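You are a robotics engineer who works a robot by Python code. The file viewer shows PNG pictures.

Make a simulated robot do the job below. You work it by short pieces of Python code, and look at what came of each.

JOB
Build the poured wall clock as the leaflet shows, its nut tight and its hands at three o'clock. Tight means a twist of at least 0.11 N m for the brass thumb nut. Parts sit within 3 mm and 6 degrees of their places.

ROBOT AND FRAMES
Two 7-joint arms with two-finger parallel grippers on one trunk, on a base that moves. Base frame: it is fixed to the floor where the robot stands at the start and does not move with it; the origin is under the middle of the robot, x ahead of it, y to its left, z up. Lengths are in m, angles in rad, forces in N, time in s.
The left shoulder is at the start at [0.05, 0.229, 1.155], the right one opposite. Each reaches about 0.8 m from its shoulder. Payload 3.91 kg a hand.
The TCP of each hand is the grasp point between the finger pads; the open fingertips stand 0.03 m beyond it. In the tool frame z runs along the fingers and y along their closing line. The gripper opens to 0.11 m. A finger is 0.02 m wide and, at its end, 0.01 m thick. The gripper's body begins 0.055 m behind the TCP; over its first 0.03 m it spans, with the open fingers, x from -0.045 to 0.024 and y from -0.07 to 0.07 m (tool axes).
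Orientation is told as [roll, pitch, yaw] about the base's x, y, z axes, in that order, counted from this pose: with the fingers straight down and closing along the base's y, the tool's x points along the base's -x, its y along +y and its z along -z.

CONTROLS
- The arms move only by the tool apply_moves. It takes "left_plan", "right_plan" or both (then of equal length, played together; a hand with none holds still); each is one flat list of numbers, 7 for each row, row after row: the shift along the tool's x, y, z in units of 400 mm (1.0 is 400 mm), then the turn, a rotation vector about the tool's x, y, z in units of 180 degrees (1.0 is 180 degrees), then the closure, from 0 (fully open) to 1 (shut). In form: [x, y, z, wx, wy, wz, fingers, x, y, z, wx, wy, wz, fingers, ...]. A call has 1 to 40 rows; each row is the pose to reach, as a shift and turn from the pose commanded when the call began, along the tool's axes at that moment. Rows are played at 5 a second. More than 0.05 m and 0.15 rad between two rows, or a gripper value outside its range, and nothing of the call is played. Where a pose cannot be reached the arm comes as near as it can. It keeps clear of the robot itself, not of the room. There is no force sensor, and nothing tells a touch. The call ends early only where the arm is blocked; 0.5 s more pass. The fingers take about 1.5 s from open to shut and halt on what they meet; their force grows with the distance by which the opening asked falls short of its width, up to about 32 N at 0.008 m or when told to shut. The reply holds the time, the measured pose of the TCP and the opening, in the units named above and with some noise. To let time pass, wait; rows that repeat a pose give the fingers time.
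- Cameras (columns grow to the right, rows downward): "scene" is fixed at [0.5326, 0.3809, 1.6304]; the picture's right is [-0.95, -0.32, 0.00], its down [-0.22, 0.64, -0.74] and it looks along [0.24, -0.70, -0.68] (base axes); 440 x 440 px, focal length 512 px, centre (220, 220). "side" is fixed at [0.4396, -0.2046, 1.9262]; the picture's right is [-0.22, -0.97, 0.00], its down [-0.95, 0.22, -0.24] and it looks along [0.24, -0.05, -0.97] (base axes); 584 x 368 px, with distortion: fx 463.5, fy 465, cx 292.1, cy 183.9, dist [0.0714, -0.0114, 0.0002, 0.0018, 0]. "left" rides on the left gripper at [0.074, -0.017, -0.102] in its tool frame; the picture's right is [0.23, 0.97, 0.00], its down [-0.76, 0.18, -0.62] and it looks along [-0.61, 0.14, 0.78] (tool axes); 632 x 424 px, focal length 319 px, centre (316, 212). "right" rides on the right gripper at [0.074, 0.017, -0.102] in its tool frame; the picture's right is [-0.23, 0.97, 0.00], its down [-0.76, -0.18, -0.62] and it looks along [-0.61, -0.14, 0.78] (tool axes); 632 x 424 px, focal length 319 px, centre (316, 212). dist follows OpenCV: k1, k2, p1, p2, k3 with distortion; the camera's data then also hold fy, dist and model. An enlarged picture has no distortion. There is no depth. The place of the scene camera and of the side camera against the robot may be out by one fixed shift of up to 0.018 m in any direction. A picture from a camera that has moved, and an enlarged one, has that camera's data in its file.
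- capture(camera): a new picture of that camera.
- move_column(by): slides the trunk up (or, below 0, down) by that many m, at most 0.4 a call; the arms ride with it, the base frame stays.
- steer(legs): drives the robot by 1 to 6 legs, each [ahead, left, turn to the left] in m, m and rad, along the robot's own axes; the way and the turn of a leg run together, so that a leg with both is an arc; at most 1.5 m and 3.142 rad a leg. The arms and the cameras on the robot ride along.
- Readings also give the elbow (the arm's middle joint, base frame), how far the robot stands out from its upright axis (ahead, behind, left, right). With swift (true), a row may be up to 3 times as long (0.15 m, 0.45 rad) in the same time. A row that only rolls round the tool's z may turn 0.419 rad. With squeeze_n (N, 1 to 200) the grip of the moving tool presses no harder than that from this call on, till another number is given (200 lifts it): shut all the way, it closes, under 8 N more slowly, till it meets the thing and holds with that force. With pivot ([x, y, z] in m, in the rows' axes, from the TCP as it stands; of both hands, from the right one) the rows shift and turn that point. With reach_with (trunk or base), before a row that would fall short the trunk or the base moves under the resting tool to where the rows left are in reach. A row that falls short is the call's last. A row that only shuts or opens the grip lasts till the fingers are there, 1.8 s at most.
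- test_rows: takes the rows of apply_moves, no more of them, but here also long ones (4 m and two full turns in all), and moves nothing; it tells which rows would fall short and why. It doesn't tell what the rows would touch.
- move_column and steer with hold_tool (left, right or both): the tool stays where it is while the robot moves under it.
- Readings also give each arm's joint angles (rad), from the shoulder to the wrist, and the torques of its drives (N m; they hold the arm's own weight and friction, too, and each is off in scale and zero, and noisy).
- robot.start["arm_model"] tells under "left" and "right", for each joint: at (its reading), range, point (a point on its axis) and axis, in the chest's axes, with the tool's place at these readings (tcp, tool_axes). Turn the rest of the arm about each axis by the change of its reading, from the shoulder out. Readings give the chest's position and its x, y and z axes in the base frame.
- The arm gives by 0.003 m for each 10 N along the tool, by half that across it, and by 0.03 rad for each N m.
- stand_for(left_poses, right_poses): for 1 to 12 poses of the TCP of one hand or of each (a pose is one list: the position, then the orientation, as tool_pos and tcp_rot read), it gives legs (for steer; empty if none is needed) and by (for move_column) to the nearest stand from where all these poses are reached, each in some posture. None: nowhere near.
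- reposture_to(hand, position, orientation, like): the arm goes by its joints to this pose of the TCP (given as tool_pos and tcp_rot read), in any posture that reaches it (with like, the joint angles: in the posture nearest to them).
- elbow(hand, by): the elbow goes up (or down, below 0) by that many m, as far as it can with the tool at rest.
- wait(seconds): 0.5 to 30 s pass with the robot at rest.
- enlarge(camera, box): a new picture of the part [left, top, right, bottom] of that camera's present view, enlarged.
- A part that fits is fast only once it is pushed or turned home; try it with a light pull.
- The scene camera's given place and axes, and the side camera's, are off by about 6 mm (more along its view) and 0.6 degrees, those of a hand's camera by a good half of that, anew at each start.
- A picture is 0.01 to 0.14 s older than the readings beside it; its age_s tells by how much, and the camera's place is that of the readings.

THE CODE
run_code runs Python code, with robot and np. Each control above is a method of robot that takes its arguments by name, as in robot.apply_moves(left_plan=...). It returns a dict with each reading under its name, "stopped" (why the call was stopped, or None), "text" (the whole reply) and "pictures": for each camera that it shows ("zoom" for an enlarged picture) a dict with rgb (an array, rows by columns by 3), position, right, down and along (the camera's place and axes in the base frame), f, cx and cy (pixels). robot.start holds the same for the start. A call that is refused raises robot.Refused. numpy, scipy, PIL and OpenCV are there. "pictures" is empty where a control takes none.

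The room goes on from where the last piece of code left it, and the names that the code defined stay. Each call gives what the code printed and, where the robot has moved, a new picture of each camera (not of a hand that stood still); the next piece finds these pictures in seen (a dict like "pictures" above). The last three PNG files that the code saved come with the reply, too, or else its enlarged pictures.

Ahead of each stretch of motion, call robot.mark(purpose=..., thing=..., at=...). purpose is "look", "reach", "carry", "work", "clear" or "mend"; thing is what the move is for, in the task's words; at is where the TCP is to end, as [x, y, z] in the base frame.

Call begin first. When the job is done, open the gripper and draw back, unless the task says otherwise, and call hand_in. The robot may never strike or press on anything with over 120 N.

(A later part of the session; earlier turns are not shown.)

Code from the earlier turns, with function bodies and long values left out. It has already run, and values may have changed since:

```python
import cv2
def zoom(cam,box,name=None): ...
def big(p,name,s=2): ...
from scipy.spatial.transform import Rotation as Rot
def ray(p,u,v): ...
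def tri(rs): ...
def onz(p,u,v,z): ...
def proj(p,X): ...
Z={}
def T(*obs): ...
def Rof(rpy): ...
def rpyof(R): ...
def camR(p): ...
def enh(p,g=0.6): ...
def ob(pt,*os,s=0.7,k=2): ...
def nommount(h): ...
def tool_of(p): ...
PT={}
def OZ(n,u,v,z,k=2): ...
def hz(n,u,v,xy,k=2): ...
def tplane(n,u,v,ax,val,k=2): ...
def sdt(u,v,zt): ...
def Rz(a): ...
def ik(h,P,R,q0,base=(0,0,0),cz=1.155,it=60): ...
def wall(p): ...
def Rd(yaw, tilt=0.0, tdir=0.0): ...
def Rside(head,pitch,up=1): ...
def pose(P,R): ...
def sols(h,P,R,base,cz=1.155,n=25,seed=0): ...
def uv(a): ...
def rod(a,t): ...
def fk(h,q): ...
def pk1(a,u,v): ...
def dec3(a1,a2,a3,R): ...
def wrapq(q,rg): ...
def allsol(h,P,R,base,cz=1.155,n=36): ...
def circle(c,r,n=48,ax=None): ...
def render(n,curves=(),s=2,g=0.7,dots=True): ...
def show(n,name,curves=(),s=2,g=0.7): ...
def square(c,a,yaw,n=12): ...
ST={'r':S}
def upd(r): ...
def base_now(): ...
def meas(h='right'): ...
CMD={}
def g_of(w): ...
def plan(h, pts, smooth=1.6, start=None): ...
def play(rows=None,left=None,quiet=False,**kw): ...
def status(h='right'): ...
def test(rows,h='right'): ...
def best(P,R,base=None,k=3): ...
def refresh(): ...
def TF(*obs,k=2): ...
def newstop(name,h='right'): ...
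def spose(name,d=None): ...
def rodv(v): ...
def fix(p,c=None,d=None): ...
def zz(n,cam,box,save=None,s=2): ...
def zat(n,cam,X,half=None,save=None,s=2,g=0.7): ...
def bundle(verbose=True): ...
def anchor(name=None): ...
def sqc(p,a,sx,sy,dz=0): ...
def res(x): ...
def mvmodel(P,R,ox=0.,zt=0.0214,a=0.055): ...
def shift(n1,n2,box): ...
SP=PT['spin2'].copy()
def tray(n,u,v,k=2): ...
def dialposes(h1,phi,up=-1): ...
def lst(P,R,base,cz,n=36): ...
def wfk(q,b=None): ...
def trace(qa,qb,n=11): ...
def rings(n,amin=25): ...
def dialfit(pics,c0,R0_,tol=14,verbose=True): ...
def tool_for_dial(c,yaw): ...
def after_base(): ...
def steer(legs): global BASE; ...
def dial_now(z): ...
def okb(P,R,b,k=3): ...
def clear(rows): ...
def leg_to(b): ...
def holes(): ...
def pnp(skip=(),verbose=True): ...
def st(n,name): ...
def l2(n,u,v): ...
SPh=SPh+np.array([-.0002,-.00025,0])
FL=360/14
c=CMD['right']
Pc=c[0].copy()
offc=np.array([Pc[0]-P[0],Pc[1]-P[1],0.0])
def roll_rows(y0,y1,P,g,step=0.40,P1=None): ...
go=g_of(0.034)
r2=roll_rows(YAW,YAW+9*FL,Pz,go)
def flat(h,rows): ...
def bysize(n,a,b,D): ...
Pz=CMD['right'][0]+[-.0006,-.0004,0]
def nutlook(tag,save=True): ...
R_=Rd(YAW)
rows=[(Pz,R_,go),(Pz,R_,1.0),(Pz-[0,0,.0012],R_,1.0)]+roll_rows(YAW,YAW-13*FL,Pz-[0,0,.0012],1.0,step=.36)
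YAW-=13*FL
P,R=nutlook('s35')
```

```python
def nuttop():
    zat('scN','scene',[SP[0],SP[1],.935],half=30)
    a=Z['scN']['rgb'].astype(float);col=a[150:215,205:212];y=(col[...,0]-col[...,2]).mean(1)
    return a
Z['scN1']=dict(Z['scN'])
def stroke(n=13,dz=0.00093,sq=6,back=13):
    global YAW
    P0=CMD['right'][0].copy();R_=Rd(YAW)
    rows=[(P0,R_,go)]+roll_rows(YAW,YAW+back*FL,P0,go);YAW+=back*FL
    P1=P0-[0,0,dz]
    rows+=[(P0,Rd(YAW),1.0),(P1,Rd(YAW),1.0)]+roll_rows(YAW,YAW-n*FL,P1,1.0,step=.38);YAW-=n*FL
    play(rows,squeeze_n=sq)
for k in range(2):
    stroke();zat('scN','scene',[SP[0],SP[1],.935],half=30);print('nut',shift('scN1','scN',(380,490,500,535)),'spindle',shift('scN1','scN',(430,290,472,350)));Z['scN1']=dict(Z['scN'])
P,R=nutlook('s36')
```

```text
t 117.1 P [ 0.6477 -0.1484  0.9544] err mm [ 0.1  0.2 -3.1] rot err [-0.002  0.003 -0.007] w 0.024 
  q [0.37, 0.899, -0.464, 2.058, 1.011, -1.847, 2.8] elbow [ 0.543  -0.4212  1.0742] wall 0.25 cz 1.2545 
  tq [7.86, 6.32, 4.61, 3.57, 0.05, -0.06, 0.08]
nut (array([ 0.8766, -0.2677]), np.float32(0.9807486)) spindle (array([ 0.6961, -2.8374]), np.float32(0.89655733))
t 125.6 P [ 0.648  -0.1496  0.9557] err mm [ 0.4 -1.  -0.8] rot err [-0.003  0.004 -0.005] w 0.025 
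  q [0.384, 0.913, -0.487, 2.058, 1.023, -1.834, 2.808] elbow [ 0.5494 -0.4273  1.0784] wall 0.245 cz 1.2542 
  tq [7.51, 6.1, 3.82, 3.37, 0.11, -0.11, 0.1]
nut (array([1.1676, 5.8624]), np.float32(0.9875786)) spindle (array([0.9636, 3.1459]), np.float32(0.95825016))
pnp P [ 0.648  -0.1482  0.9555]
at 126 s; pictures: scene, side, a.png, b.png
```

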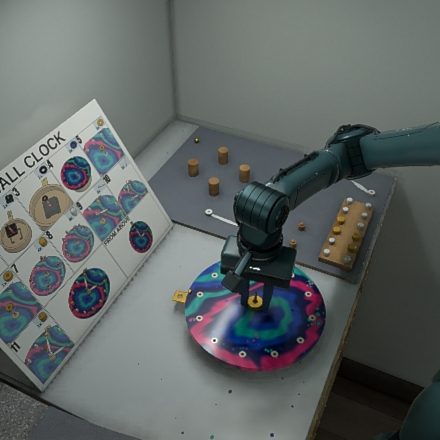

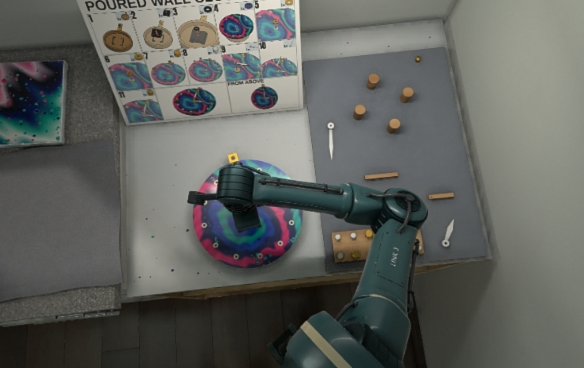

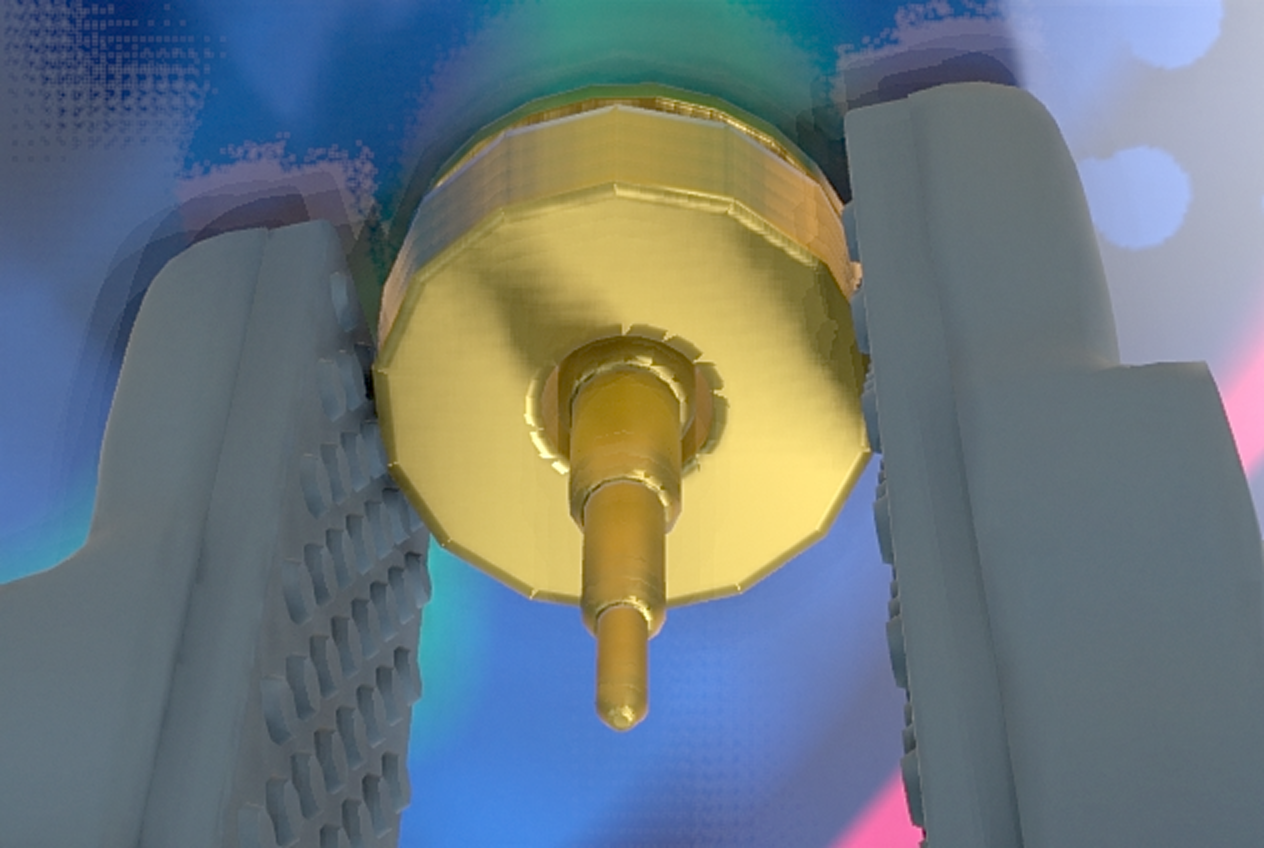

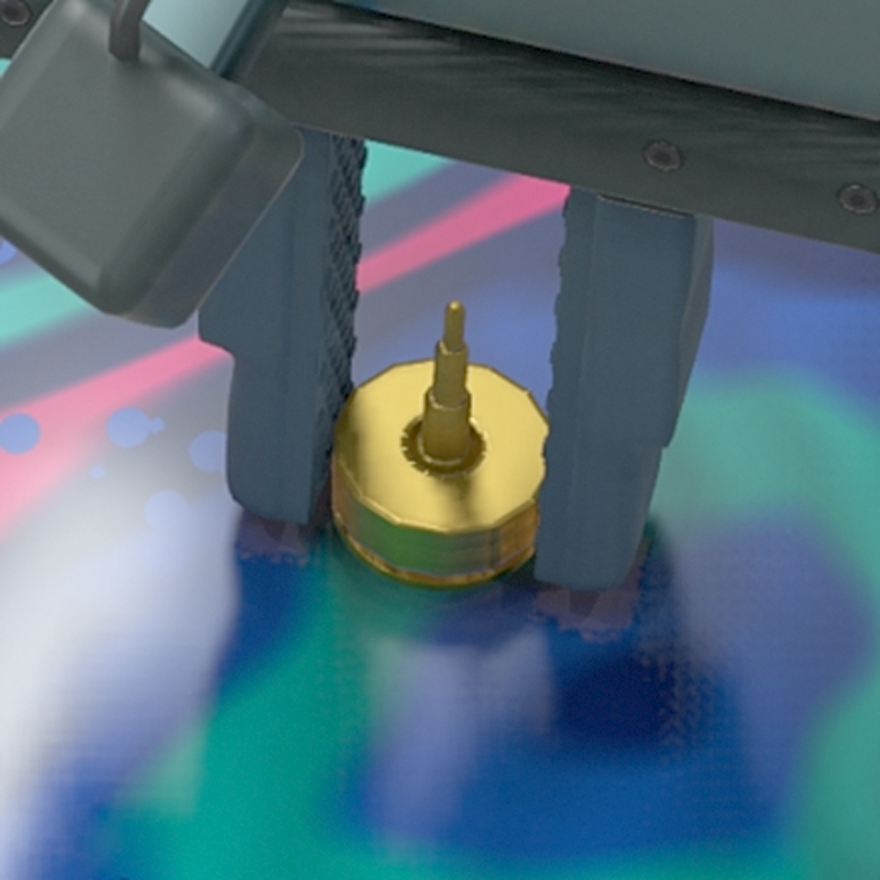

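```python
def wind(back):
    global YAW
    P0=CMD['right'][0].copy()
    play([(P0,Rd(YAW),go)]+roll_rows(YAW,YAW+back*FL,P0,go));YAW+=back*FL
wind(12.5)
newstop('s37');zat('rN','right',[SP[0],SP[1],.934],half=70,save='a.png',g=.6);zat('scN','scene',[SP[0],SP[1],.935],half=30,save='b.png',g=.6)
```

```text
t 129.5 P [ 0.6475 -0.1497  0.9558] err mm [-0.1 -1.1 -0.7] rot err [-0.004  0.001 -0.001] w 0.0342 
  q [0.794, 1.14, -1.038, 2.061, 1.216, -1.548, -2.663] elbow [ 0.581  -0.443   1.1615] wall 0.233 cz 1.2543 
  tq [8.09, 5.15, 4.3, 2.38, 0.12, -0.09, 0.03]
at 129 s; pictures: scene, right, side, a.png, b.png
```

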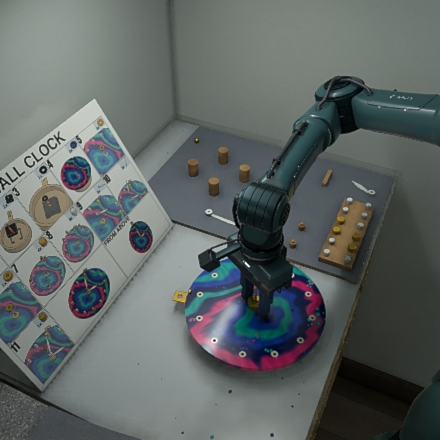

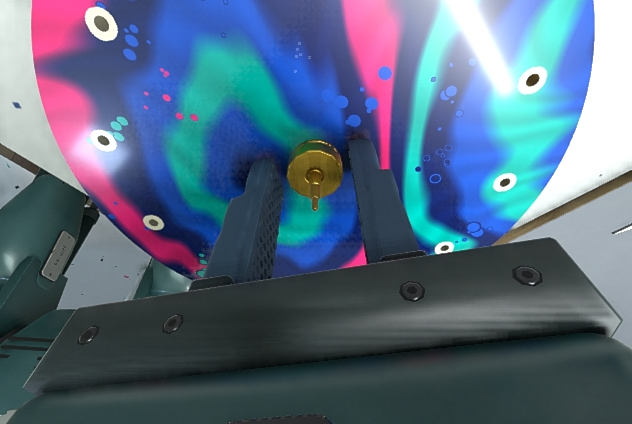

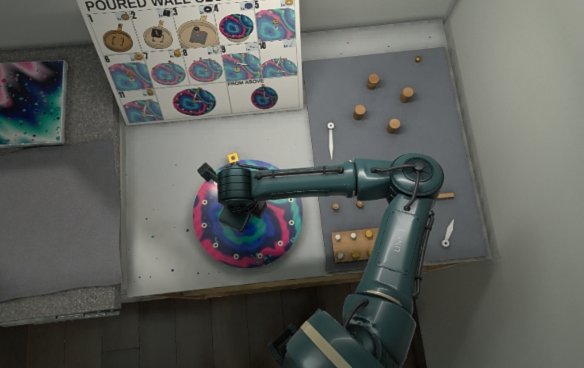

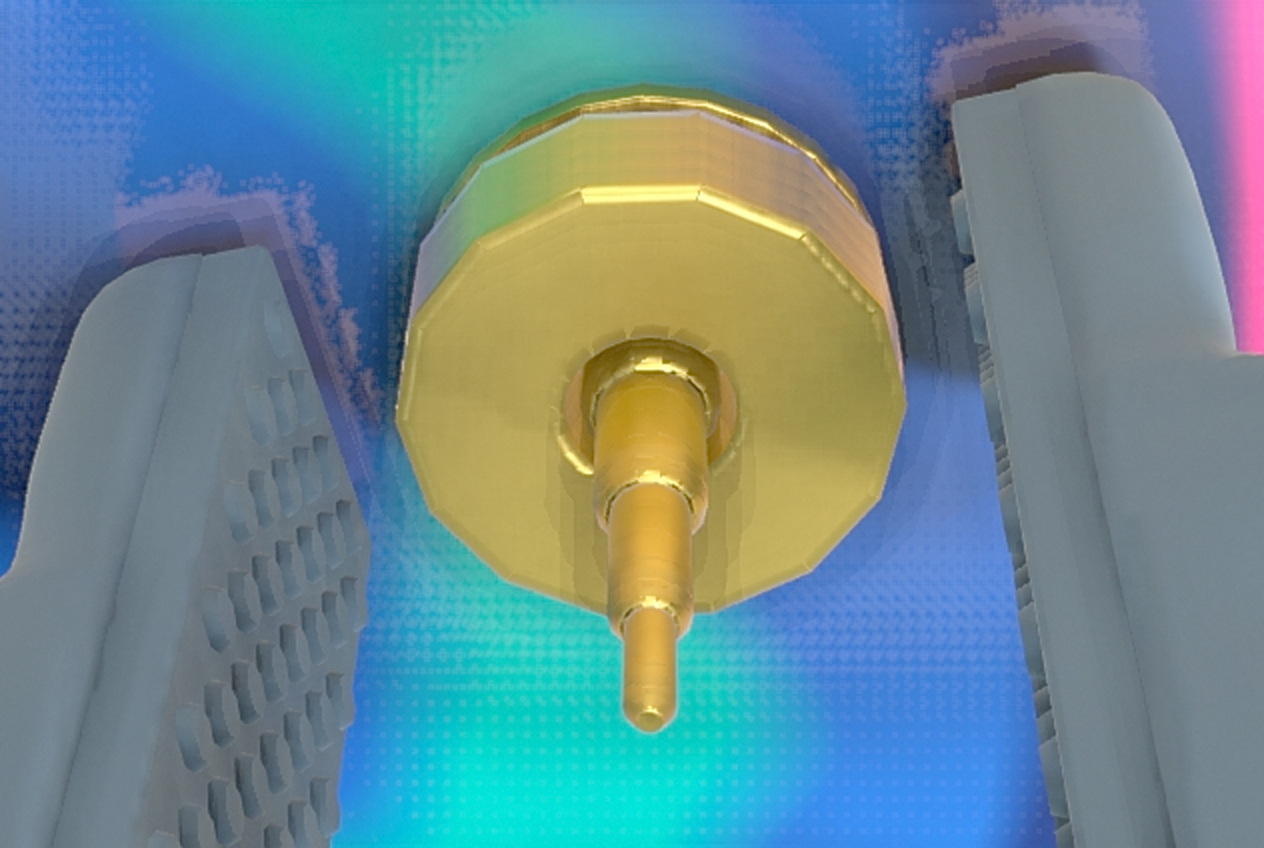

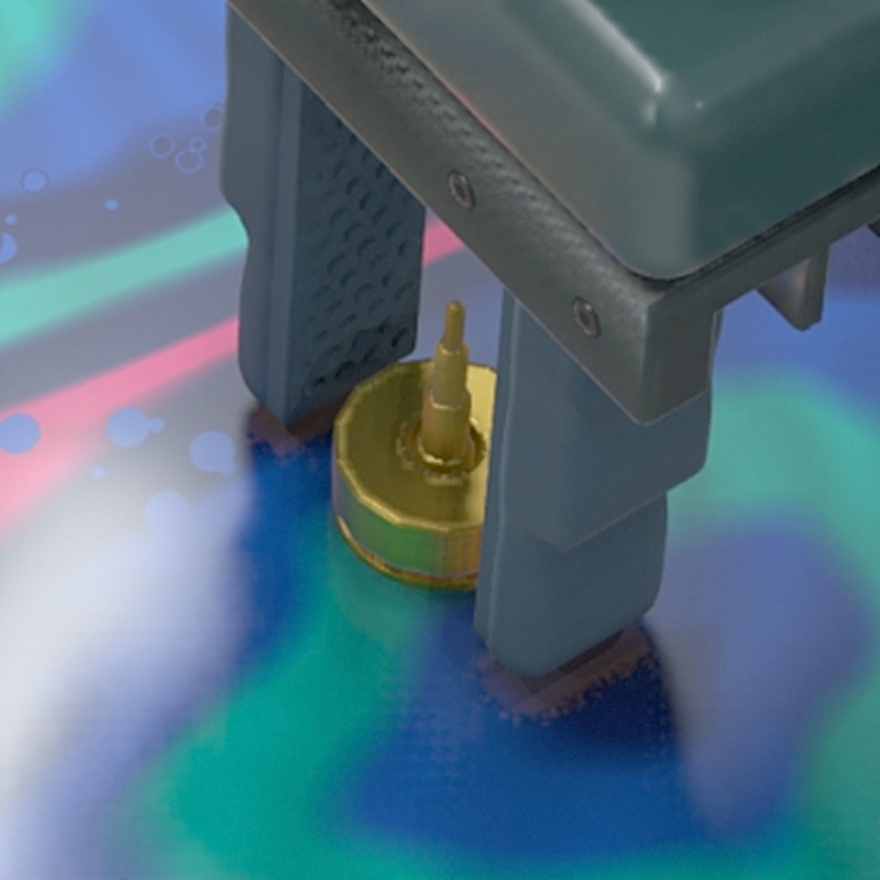

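```python
o=tplane('rN',651,409,2,.0228);print(o,bysize('rN',(396,412),(906,403),.0259))
def turn(n,dz=0.0007,sq=7,close=True,d=(0,0,0),step=.38):
    global YAW
    P0=CMD['right'][0]+np.array(d);P1=P0-[0,0,dz];rows=[]
    if close: rows+=[(P0,Rd(YAW),go),(P0,Rd(YAW),1.0)] if np.any(d) else [(P0,Rd(YAW),1.0)]
    if dz: rows+=[(P1,Rd(YAW),1.0)]
    rows+=roll_rows(YAW,YAW-n*FL,P1,1.0,step=step);YAW-=n*FL
    play(rows,squeeze_n=sq)
d=Rd(YAW)@np.array([o[0],o[1],0])*0.6;print(d)
Z['scN1']=dict(Z['scN'])
turn(12.5,d=d)
newstop('s38');zat('rN','right',[SP[0],SP[1],.934],half=70,save='a.png',g=.6);zat('scN','scene',[SP[0],SP[1],.935],half=30,save='b.png',g=.6)
```

```text
[0.     0.0004 0.0228] [-0.0001  0.0003  0.0232]
[ 0.0002 -0.0001  0.    ]
t 134.1 P [ 0.6476 -0.149   0.9549] err mm [-0.2 -0.2 -0.9] rot err [-0.003 -0.001 -0.006] w 0.0251 
  q [0.374, 0.908, -0.478, 2.059, 1.009, -1.834, 2.803] elbow [ 0.5463 -0.4238  1.0759] wall 0.248 cz 1.2555 
  tq [8.4, 5.57, 3.74, 3.27, 0.25, 0.23, 0.12]
at 134 s; pictures: scene, right, side, a.png, b.png
```

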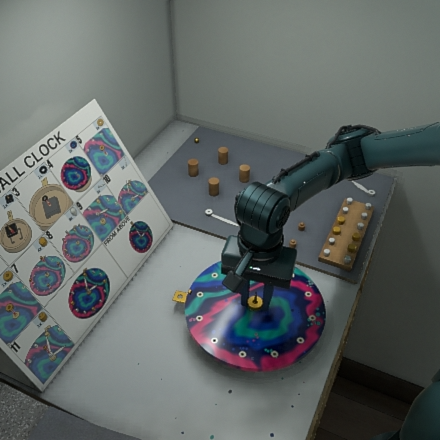

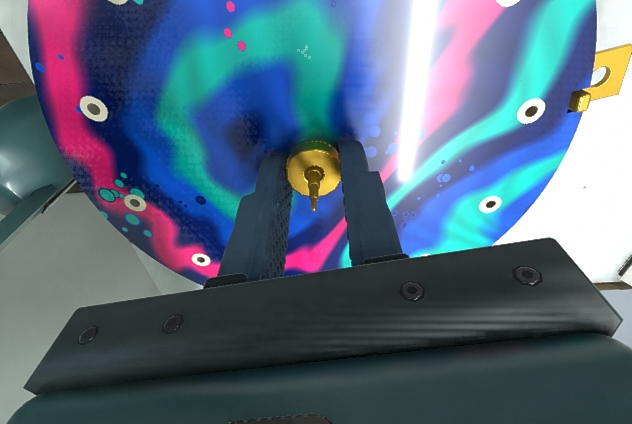

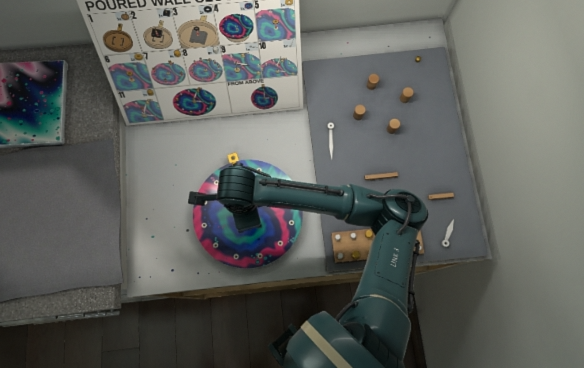

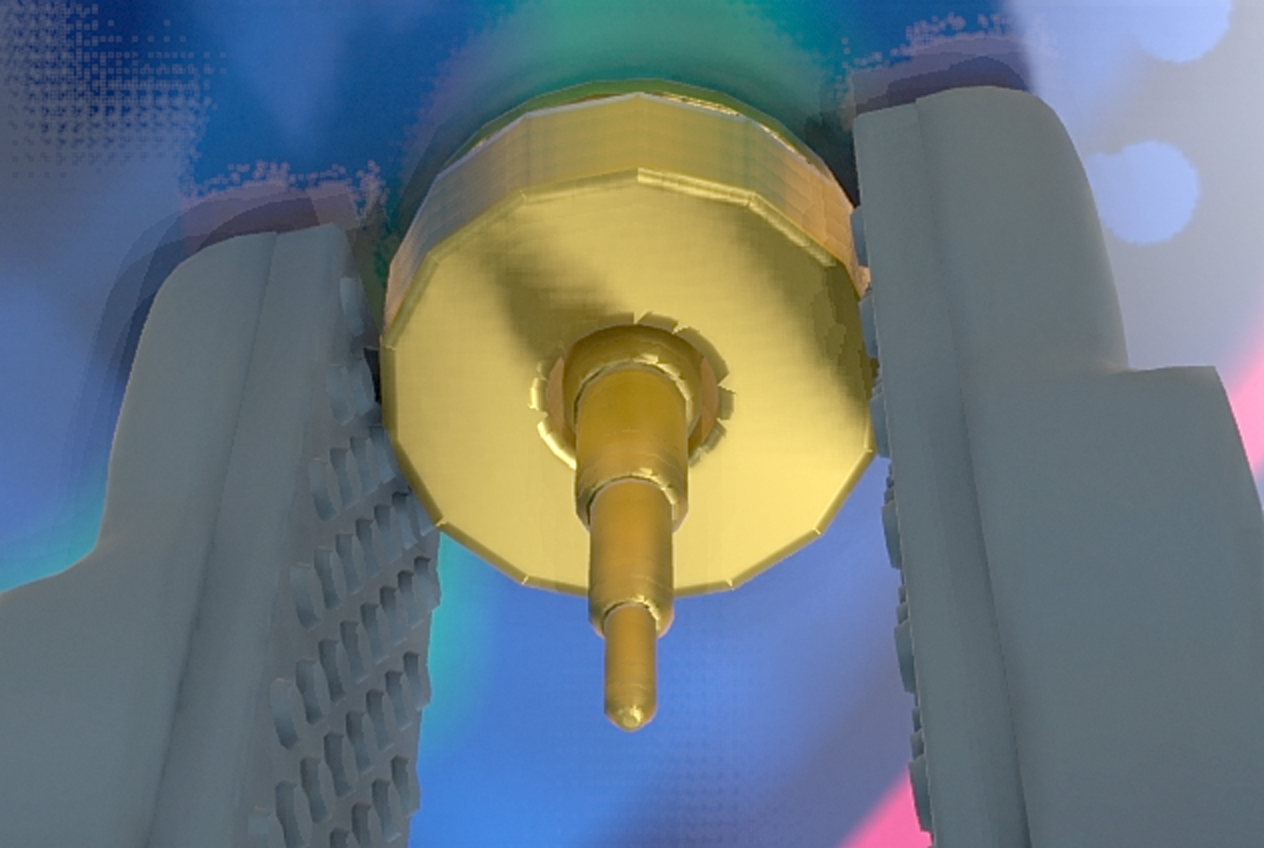

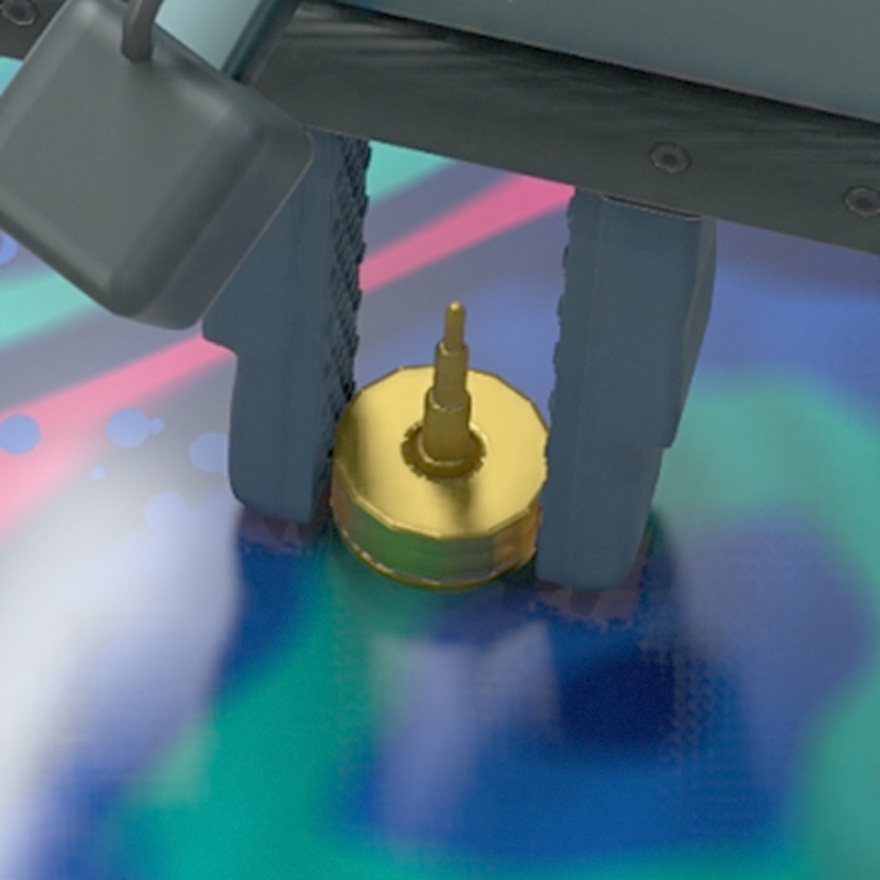

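```python
def phase(n):
    # rotation of the nut against the tool, from the far half of its outline
    q=fix(Z[n]);P,R=spose(Z[n]['stop']);a=Z[n]['rgb'].astype(np.float32);yel=(a[...,0]+a[...,1])/2-a[...,2]
    th=np.radians(np.arange(130,231,1.0));rs=np.arange(.0112,.0142,.00003);out=[]
    for t in th:
        pts=np.c_[rs*np.cos(t),rs*np.sin(t),np.full(len(rs),.0232)];uv_=proj(q,P+pts@R.T)-.5
        v=cv2.remap(yel,uv_[:,0].astype(np.float32)[None],uv_[:,1].astype(np.float32)[None],cv2.INTER_LINEAR)[0];g=-np.gradient(cv2.GaussianBlur(v[None],(0,0),2)[0]);out.append(rs[g.argmax()] if v[5]>25 else np.nan)
    r=np.array(out);ok=~np.isnan(r)&(np.abs(np.degrees(th)-193)>11)
    A=np.c_[np.ones(len(th)),np.cos(th),np.sin(th),np.cos(14*th),np.sin(14*th)];s=np.linalg.lstsq(A[ok],r[ok],rcond=None)[0]
    return round(float(np.degrees(np.arctan2(s[4],s[3]))/14),1),round(float(np.hypot(s[3],s[4])*1e3),2)
def toolzoom(n,tag,z=.023):
    newstop(tag);P,R=spose(tag);zat(n,'right',P+R@np.array([0,0,z]),half=70)
print(phase('rN'),phase('r34'))
wind(12.5);toolzoom('rN','s39');print('phase',phase('rN'))
turn(4,dz=.0005);toolzoom('rN','s40');print('phase',phase('rN'))
show('rN','a.png',g=.6);zat('scN','scene',[SP[0],SP[1],.935],half=30,save='b.png',g=.6)
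```

```text
(-11.0, 0.13) (2.2, 0.12)
t 138.0 P [ 0.6479 -0.1493  0.9551] err mm [ 0.1 -0.5 -0.7] rot err [-0.003 -0.004  0.003] w 0.0339 
  q [0.791, 1.14, -1.037, 2.056, 1.213, -1.543, -2.67] elbow [ 0.5828 -0.4428  1.1631] wall 0.233 cz 1.2555 
  tq [8.23, 5.28, 4.25, 2.07, 0.15, -0.11, 0.04]
phase (6.7, 0.1)
t 140.6 P [ 0.6476 -0.1501  0.9545] err mm [-0.2 -1.3 -0.8] rot err [-0.001 -0.002 -0.004] w 0.0256 
  q [0.702, 1.115, -0.923, 2.059, 1.192, -1.593, -0.887] elbow [ 0.5791 -0.4401  1.1471] wall 0.236 cz 1.2541 
  tq [7.58, 5.5, 4.55, 2.22, 0.03, 0.03, 0.09]
phase (1.6, 0.13)
at 141 s; pictures: scene, right, side, a.png, b.png
```

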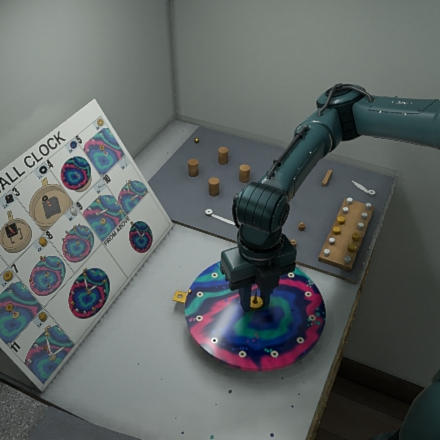

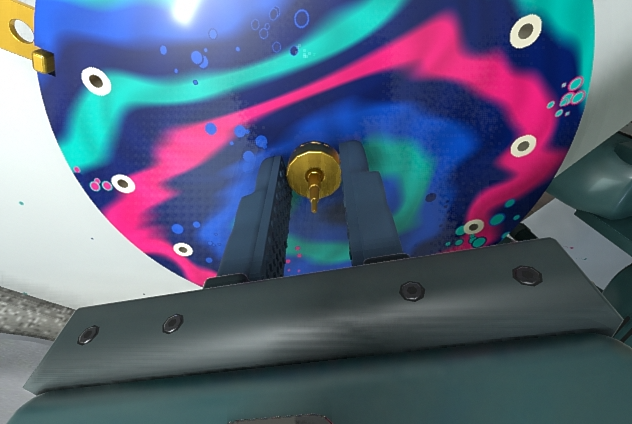

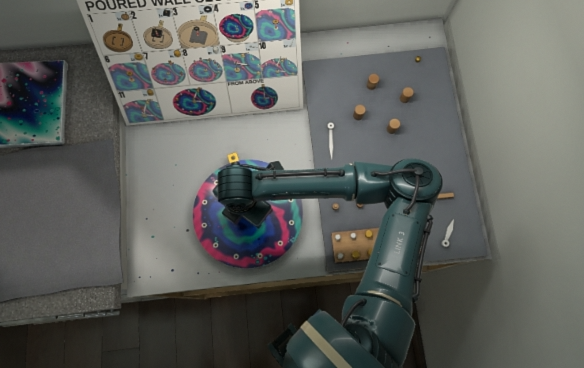

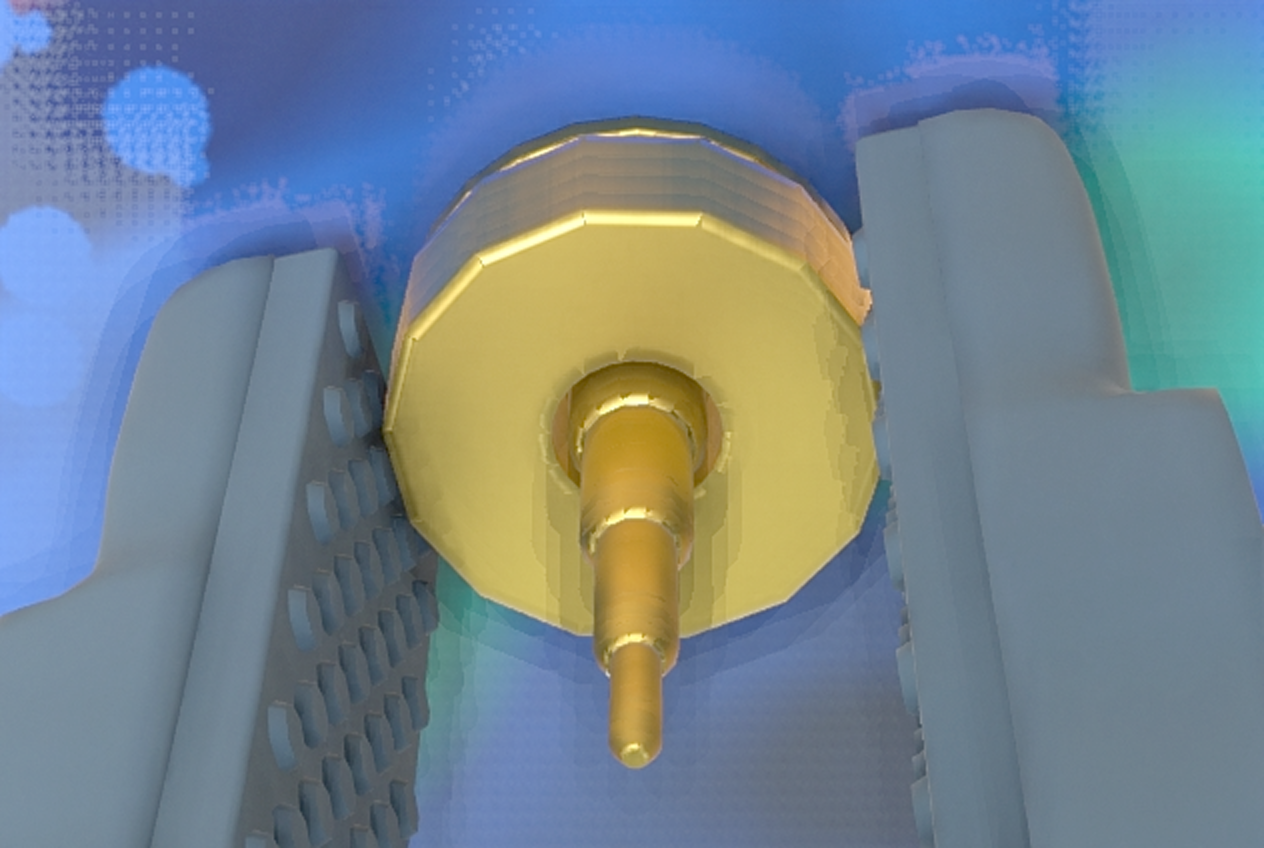

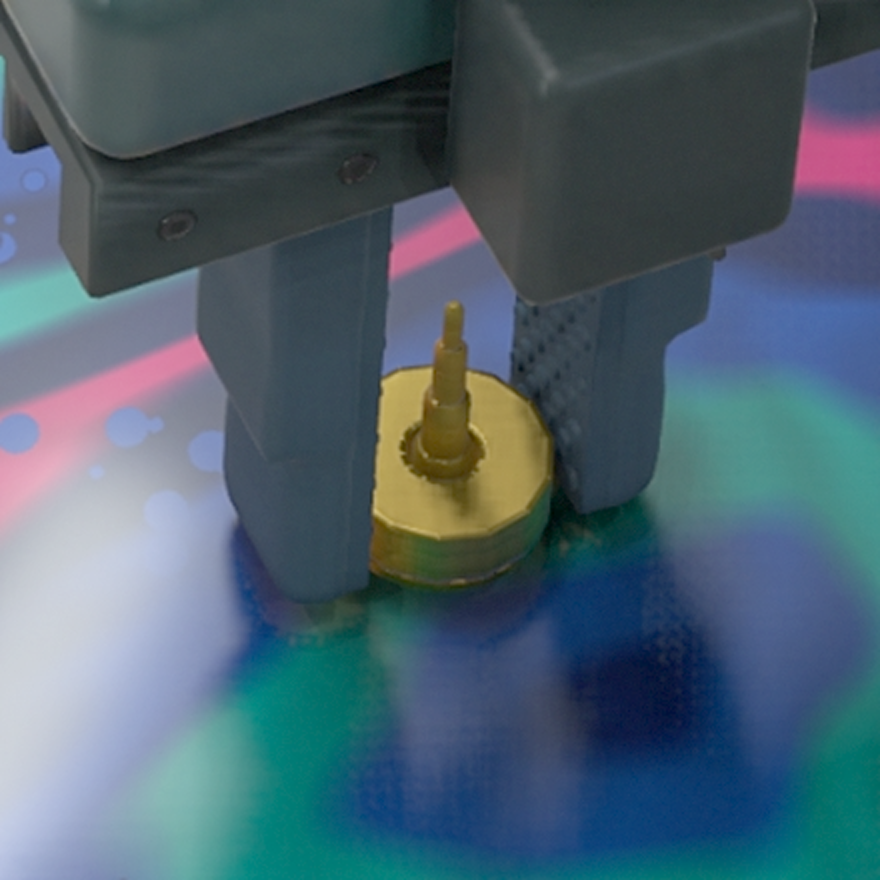

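```python
k=41
def step(n,sq=7,dz=0.0,close=False,st=.3):
    global k
    turn(n,dz=dz,sq=sq,close=close,step=st);k+=1;toolzoom('rN','s%d'%k)
    zat('sdL','side',PT['hole2'],half=49)
    print('>> phase',phase('rN'),'tq7',ST['r']['right_joint torques'][6],'hanger',shift('sdL1','sdL',(520,310,650,400))[0]);Z['sdL1']=dict(Z['sdL'])
zat('sdL1','side',PT['hole2'],half=49,save='c.png')
step(2.5)
show('rN','a.png',g=.6)
```

```text
t 142.0 P [ 0.6473 -0.15    0.9545] err mm [-0.5 -1.2 -0.8] rot err [-0.002  0.003 -0.001] w 0.0245 
  q [0.614, 1.084, -0.813, 2.061, 1.162, -1.639, 0.213] elbow [ 0.5721 -0.4392  1.1318] wall 0.236 cz 1.2542 
  tq [7.19, 6.77, 4.19, 2.61, 0.29, 0.0, 0.1]
>> phase (4.7, 0.12) tq7 0.1 hanger [ 0.0086 -0.04  ]
at 142 s; pictures: scene, right, side, c.png, a.png
```

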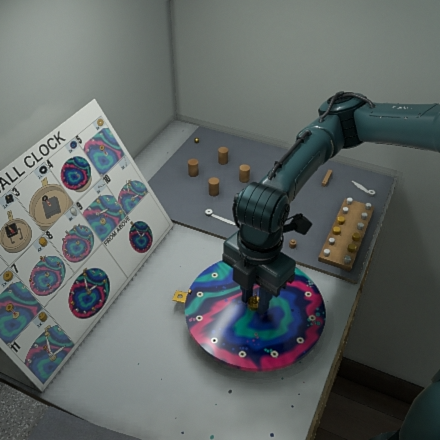

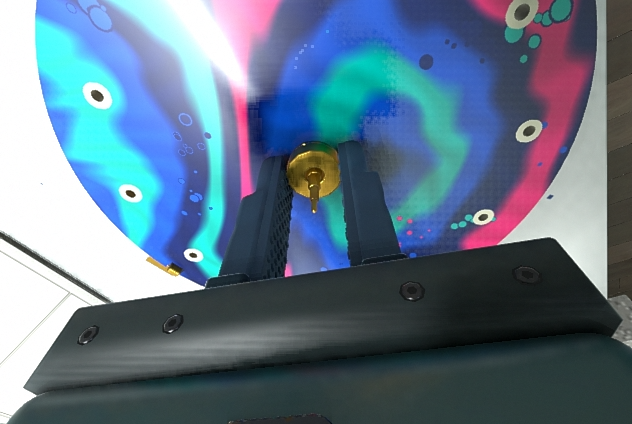

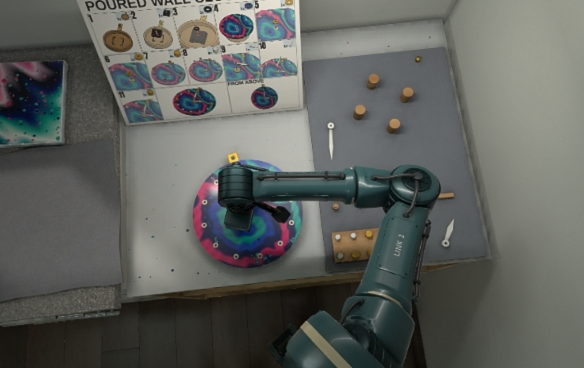

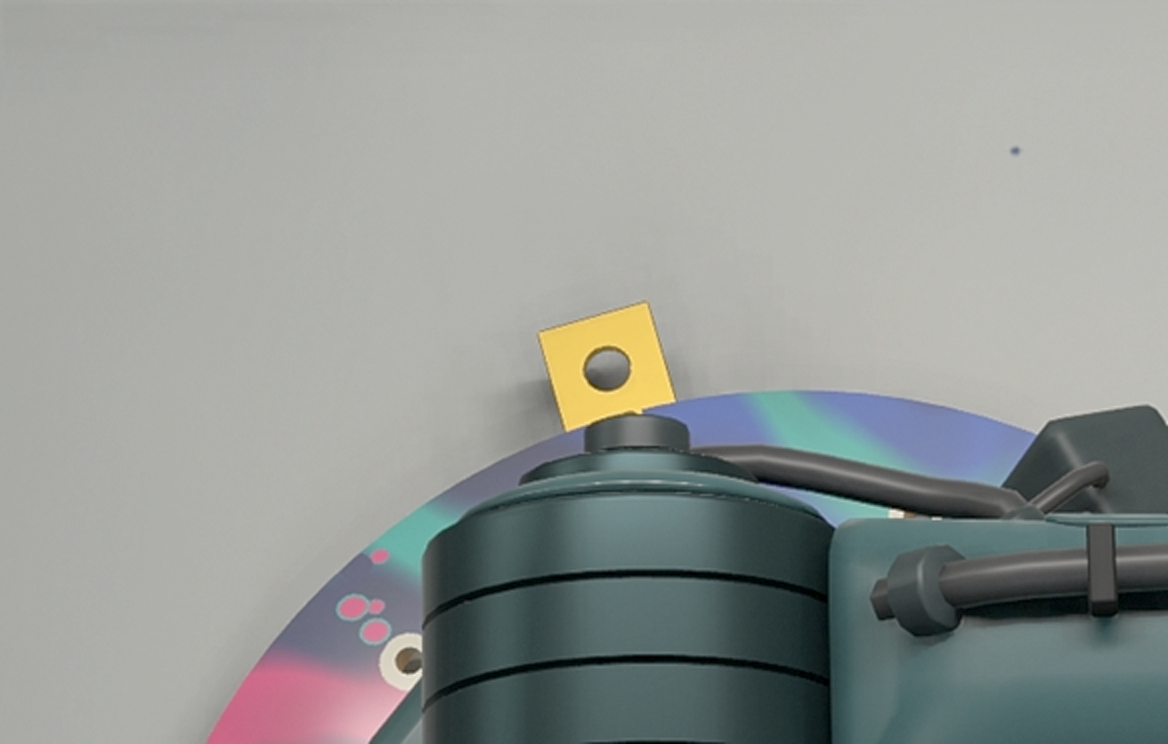

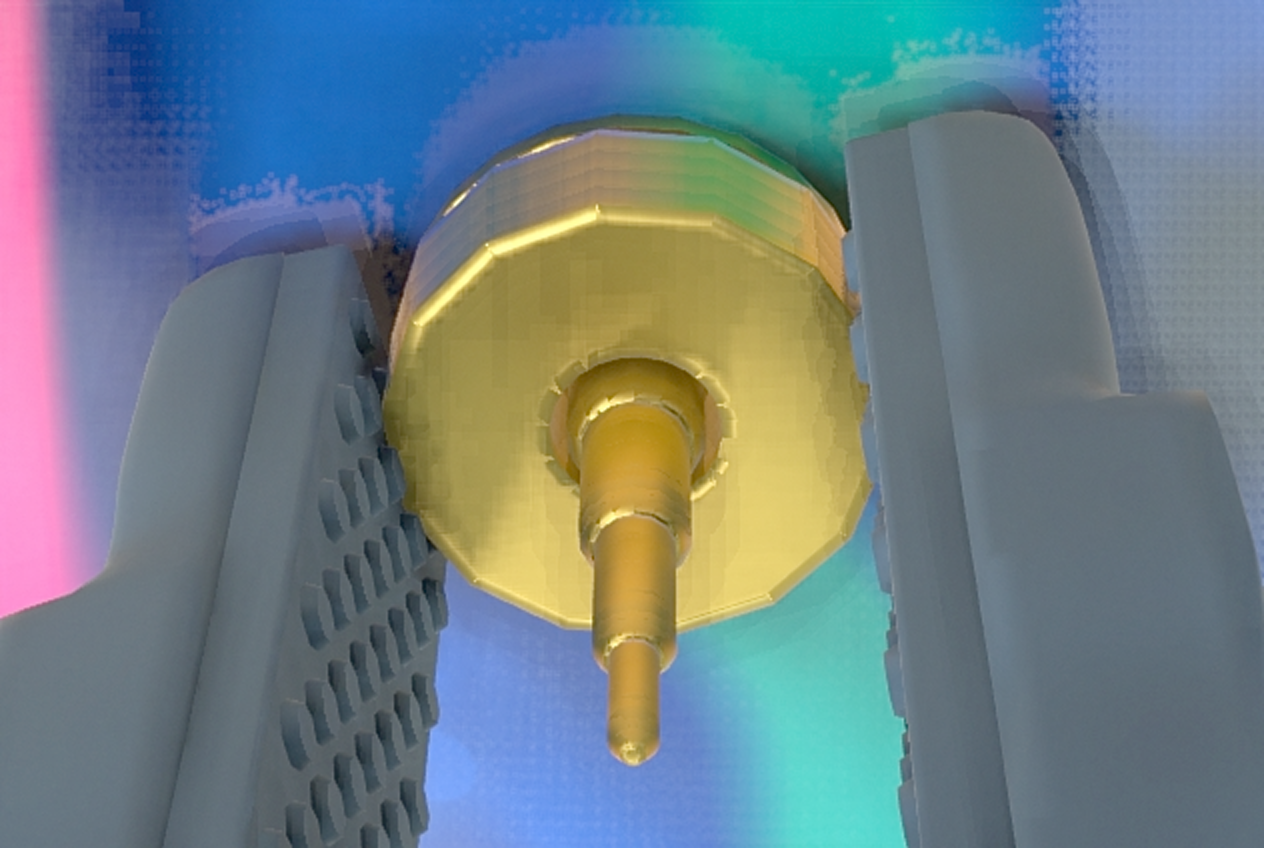

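```python
step(2.5);show('rN','a.png',g=.6)
if ST['r']['right_joint torques'][6]<0.15:
    step(2.5);show('rN','b.png',g=.6)
```

```text
t 143.4 P [ 0.6476 -0.1498  0.9541] err mm [-0.2 -1.  -1.2] rot err [-0.002  0.003 -0.003] w 0.0252 
  q [0.534, 1.04, -0.709, 2.056, 1.124, -1.691, 1.309] elbow [ 0.5652 -0.4385  1.1164] wall 0.236 cz 1.2557 
  tq [7.23, 6.15, 4.32, 2.37, 0.11, -0.09, 0.16]
>> phase (4.1, 0.13) tq7 0.16 hanger [ 1.4192 -0.5272]
at 143 s; pictures: scene, right, side, a.png
```

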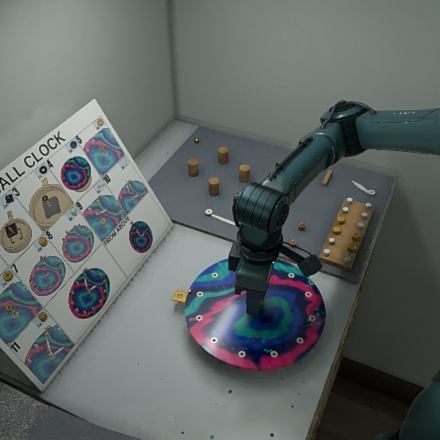

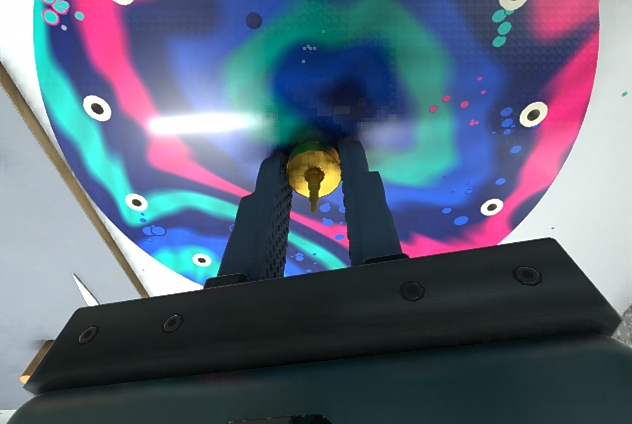

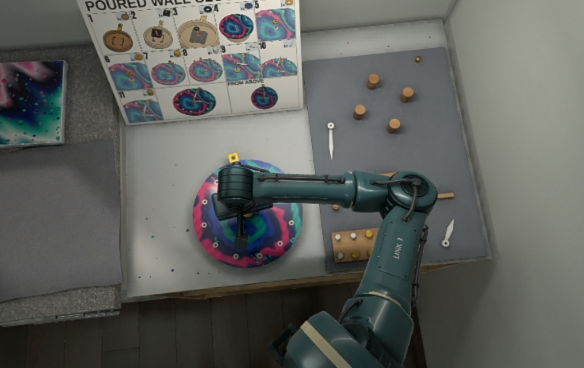

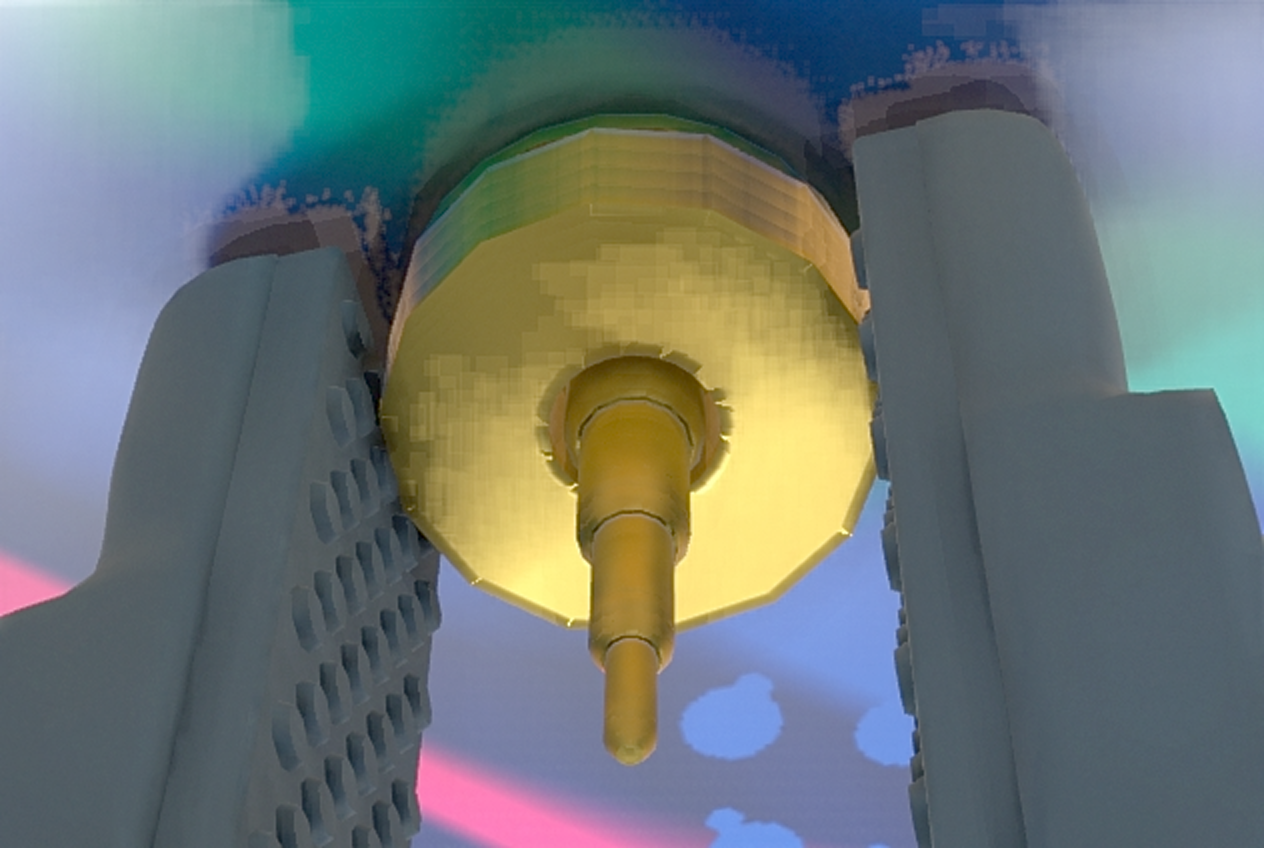

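```python
robot.mark(purpose='work',thing='brass thumb nut',at=[float(x) for x in CMD['right'][0]])
step(0.6,sq=8)
def tq(n=3):
    T=[ST['r']['right_joint torques']]
    for i in range(n):
        upd(robot.wait(seconds=0.5));T.append(ST['r']['right_joint torques'])
    print(np.array(T)[:,6],np.mean(T,0).round(3))
tq(2)
show('rN','a.png');show('sdL','b.png')
```

```text
t 144.1 P [ 0.6475 -0.1497  0.9541] err mm [-0.3 -0.9 -1.2] rot err [-0.007  0.001 -0.004] w 0.0254 
  q [0.511, 1.021, -0.677, 2.056, 1.108, -1.716, 1.574] elbow [ 0.562  -0.4362  1.114 ] wall 0.237 cz 1.2557 
  tq [7.89, 5.95, 3.83, 2.71, 0.12, 0.05, 0.1]
>> phase (-11.2, 0.13) tq7 0.1 hanger [ 0.3345 -0.1224]
[0.1  0.01 0.  ] [7.597 6.37  3.973 2.85  0.173 0.033 0.037]
at 145 s; pictures: scene, right, side, a.png, b.png
```

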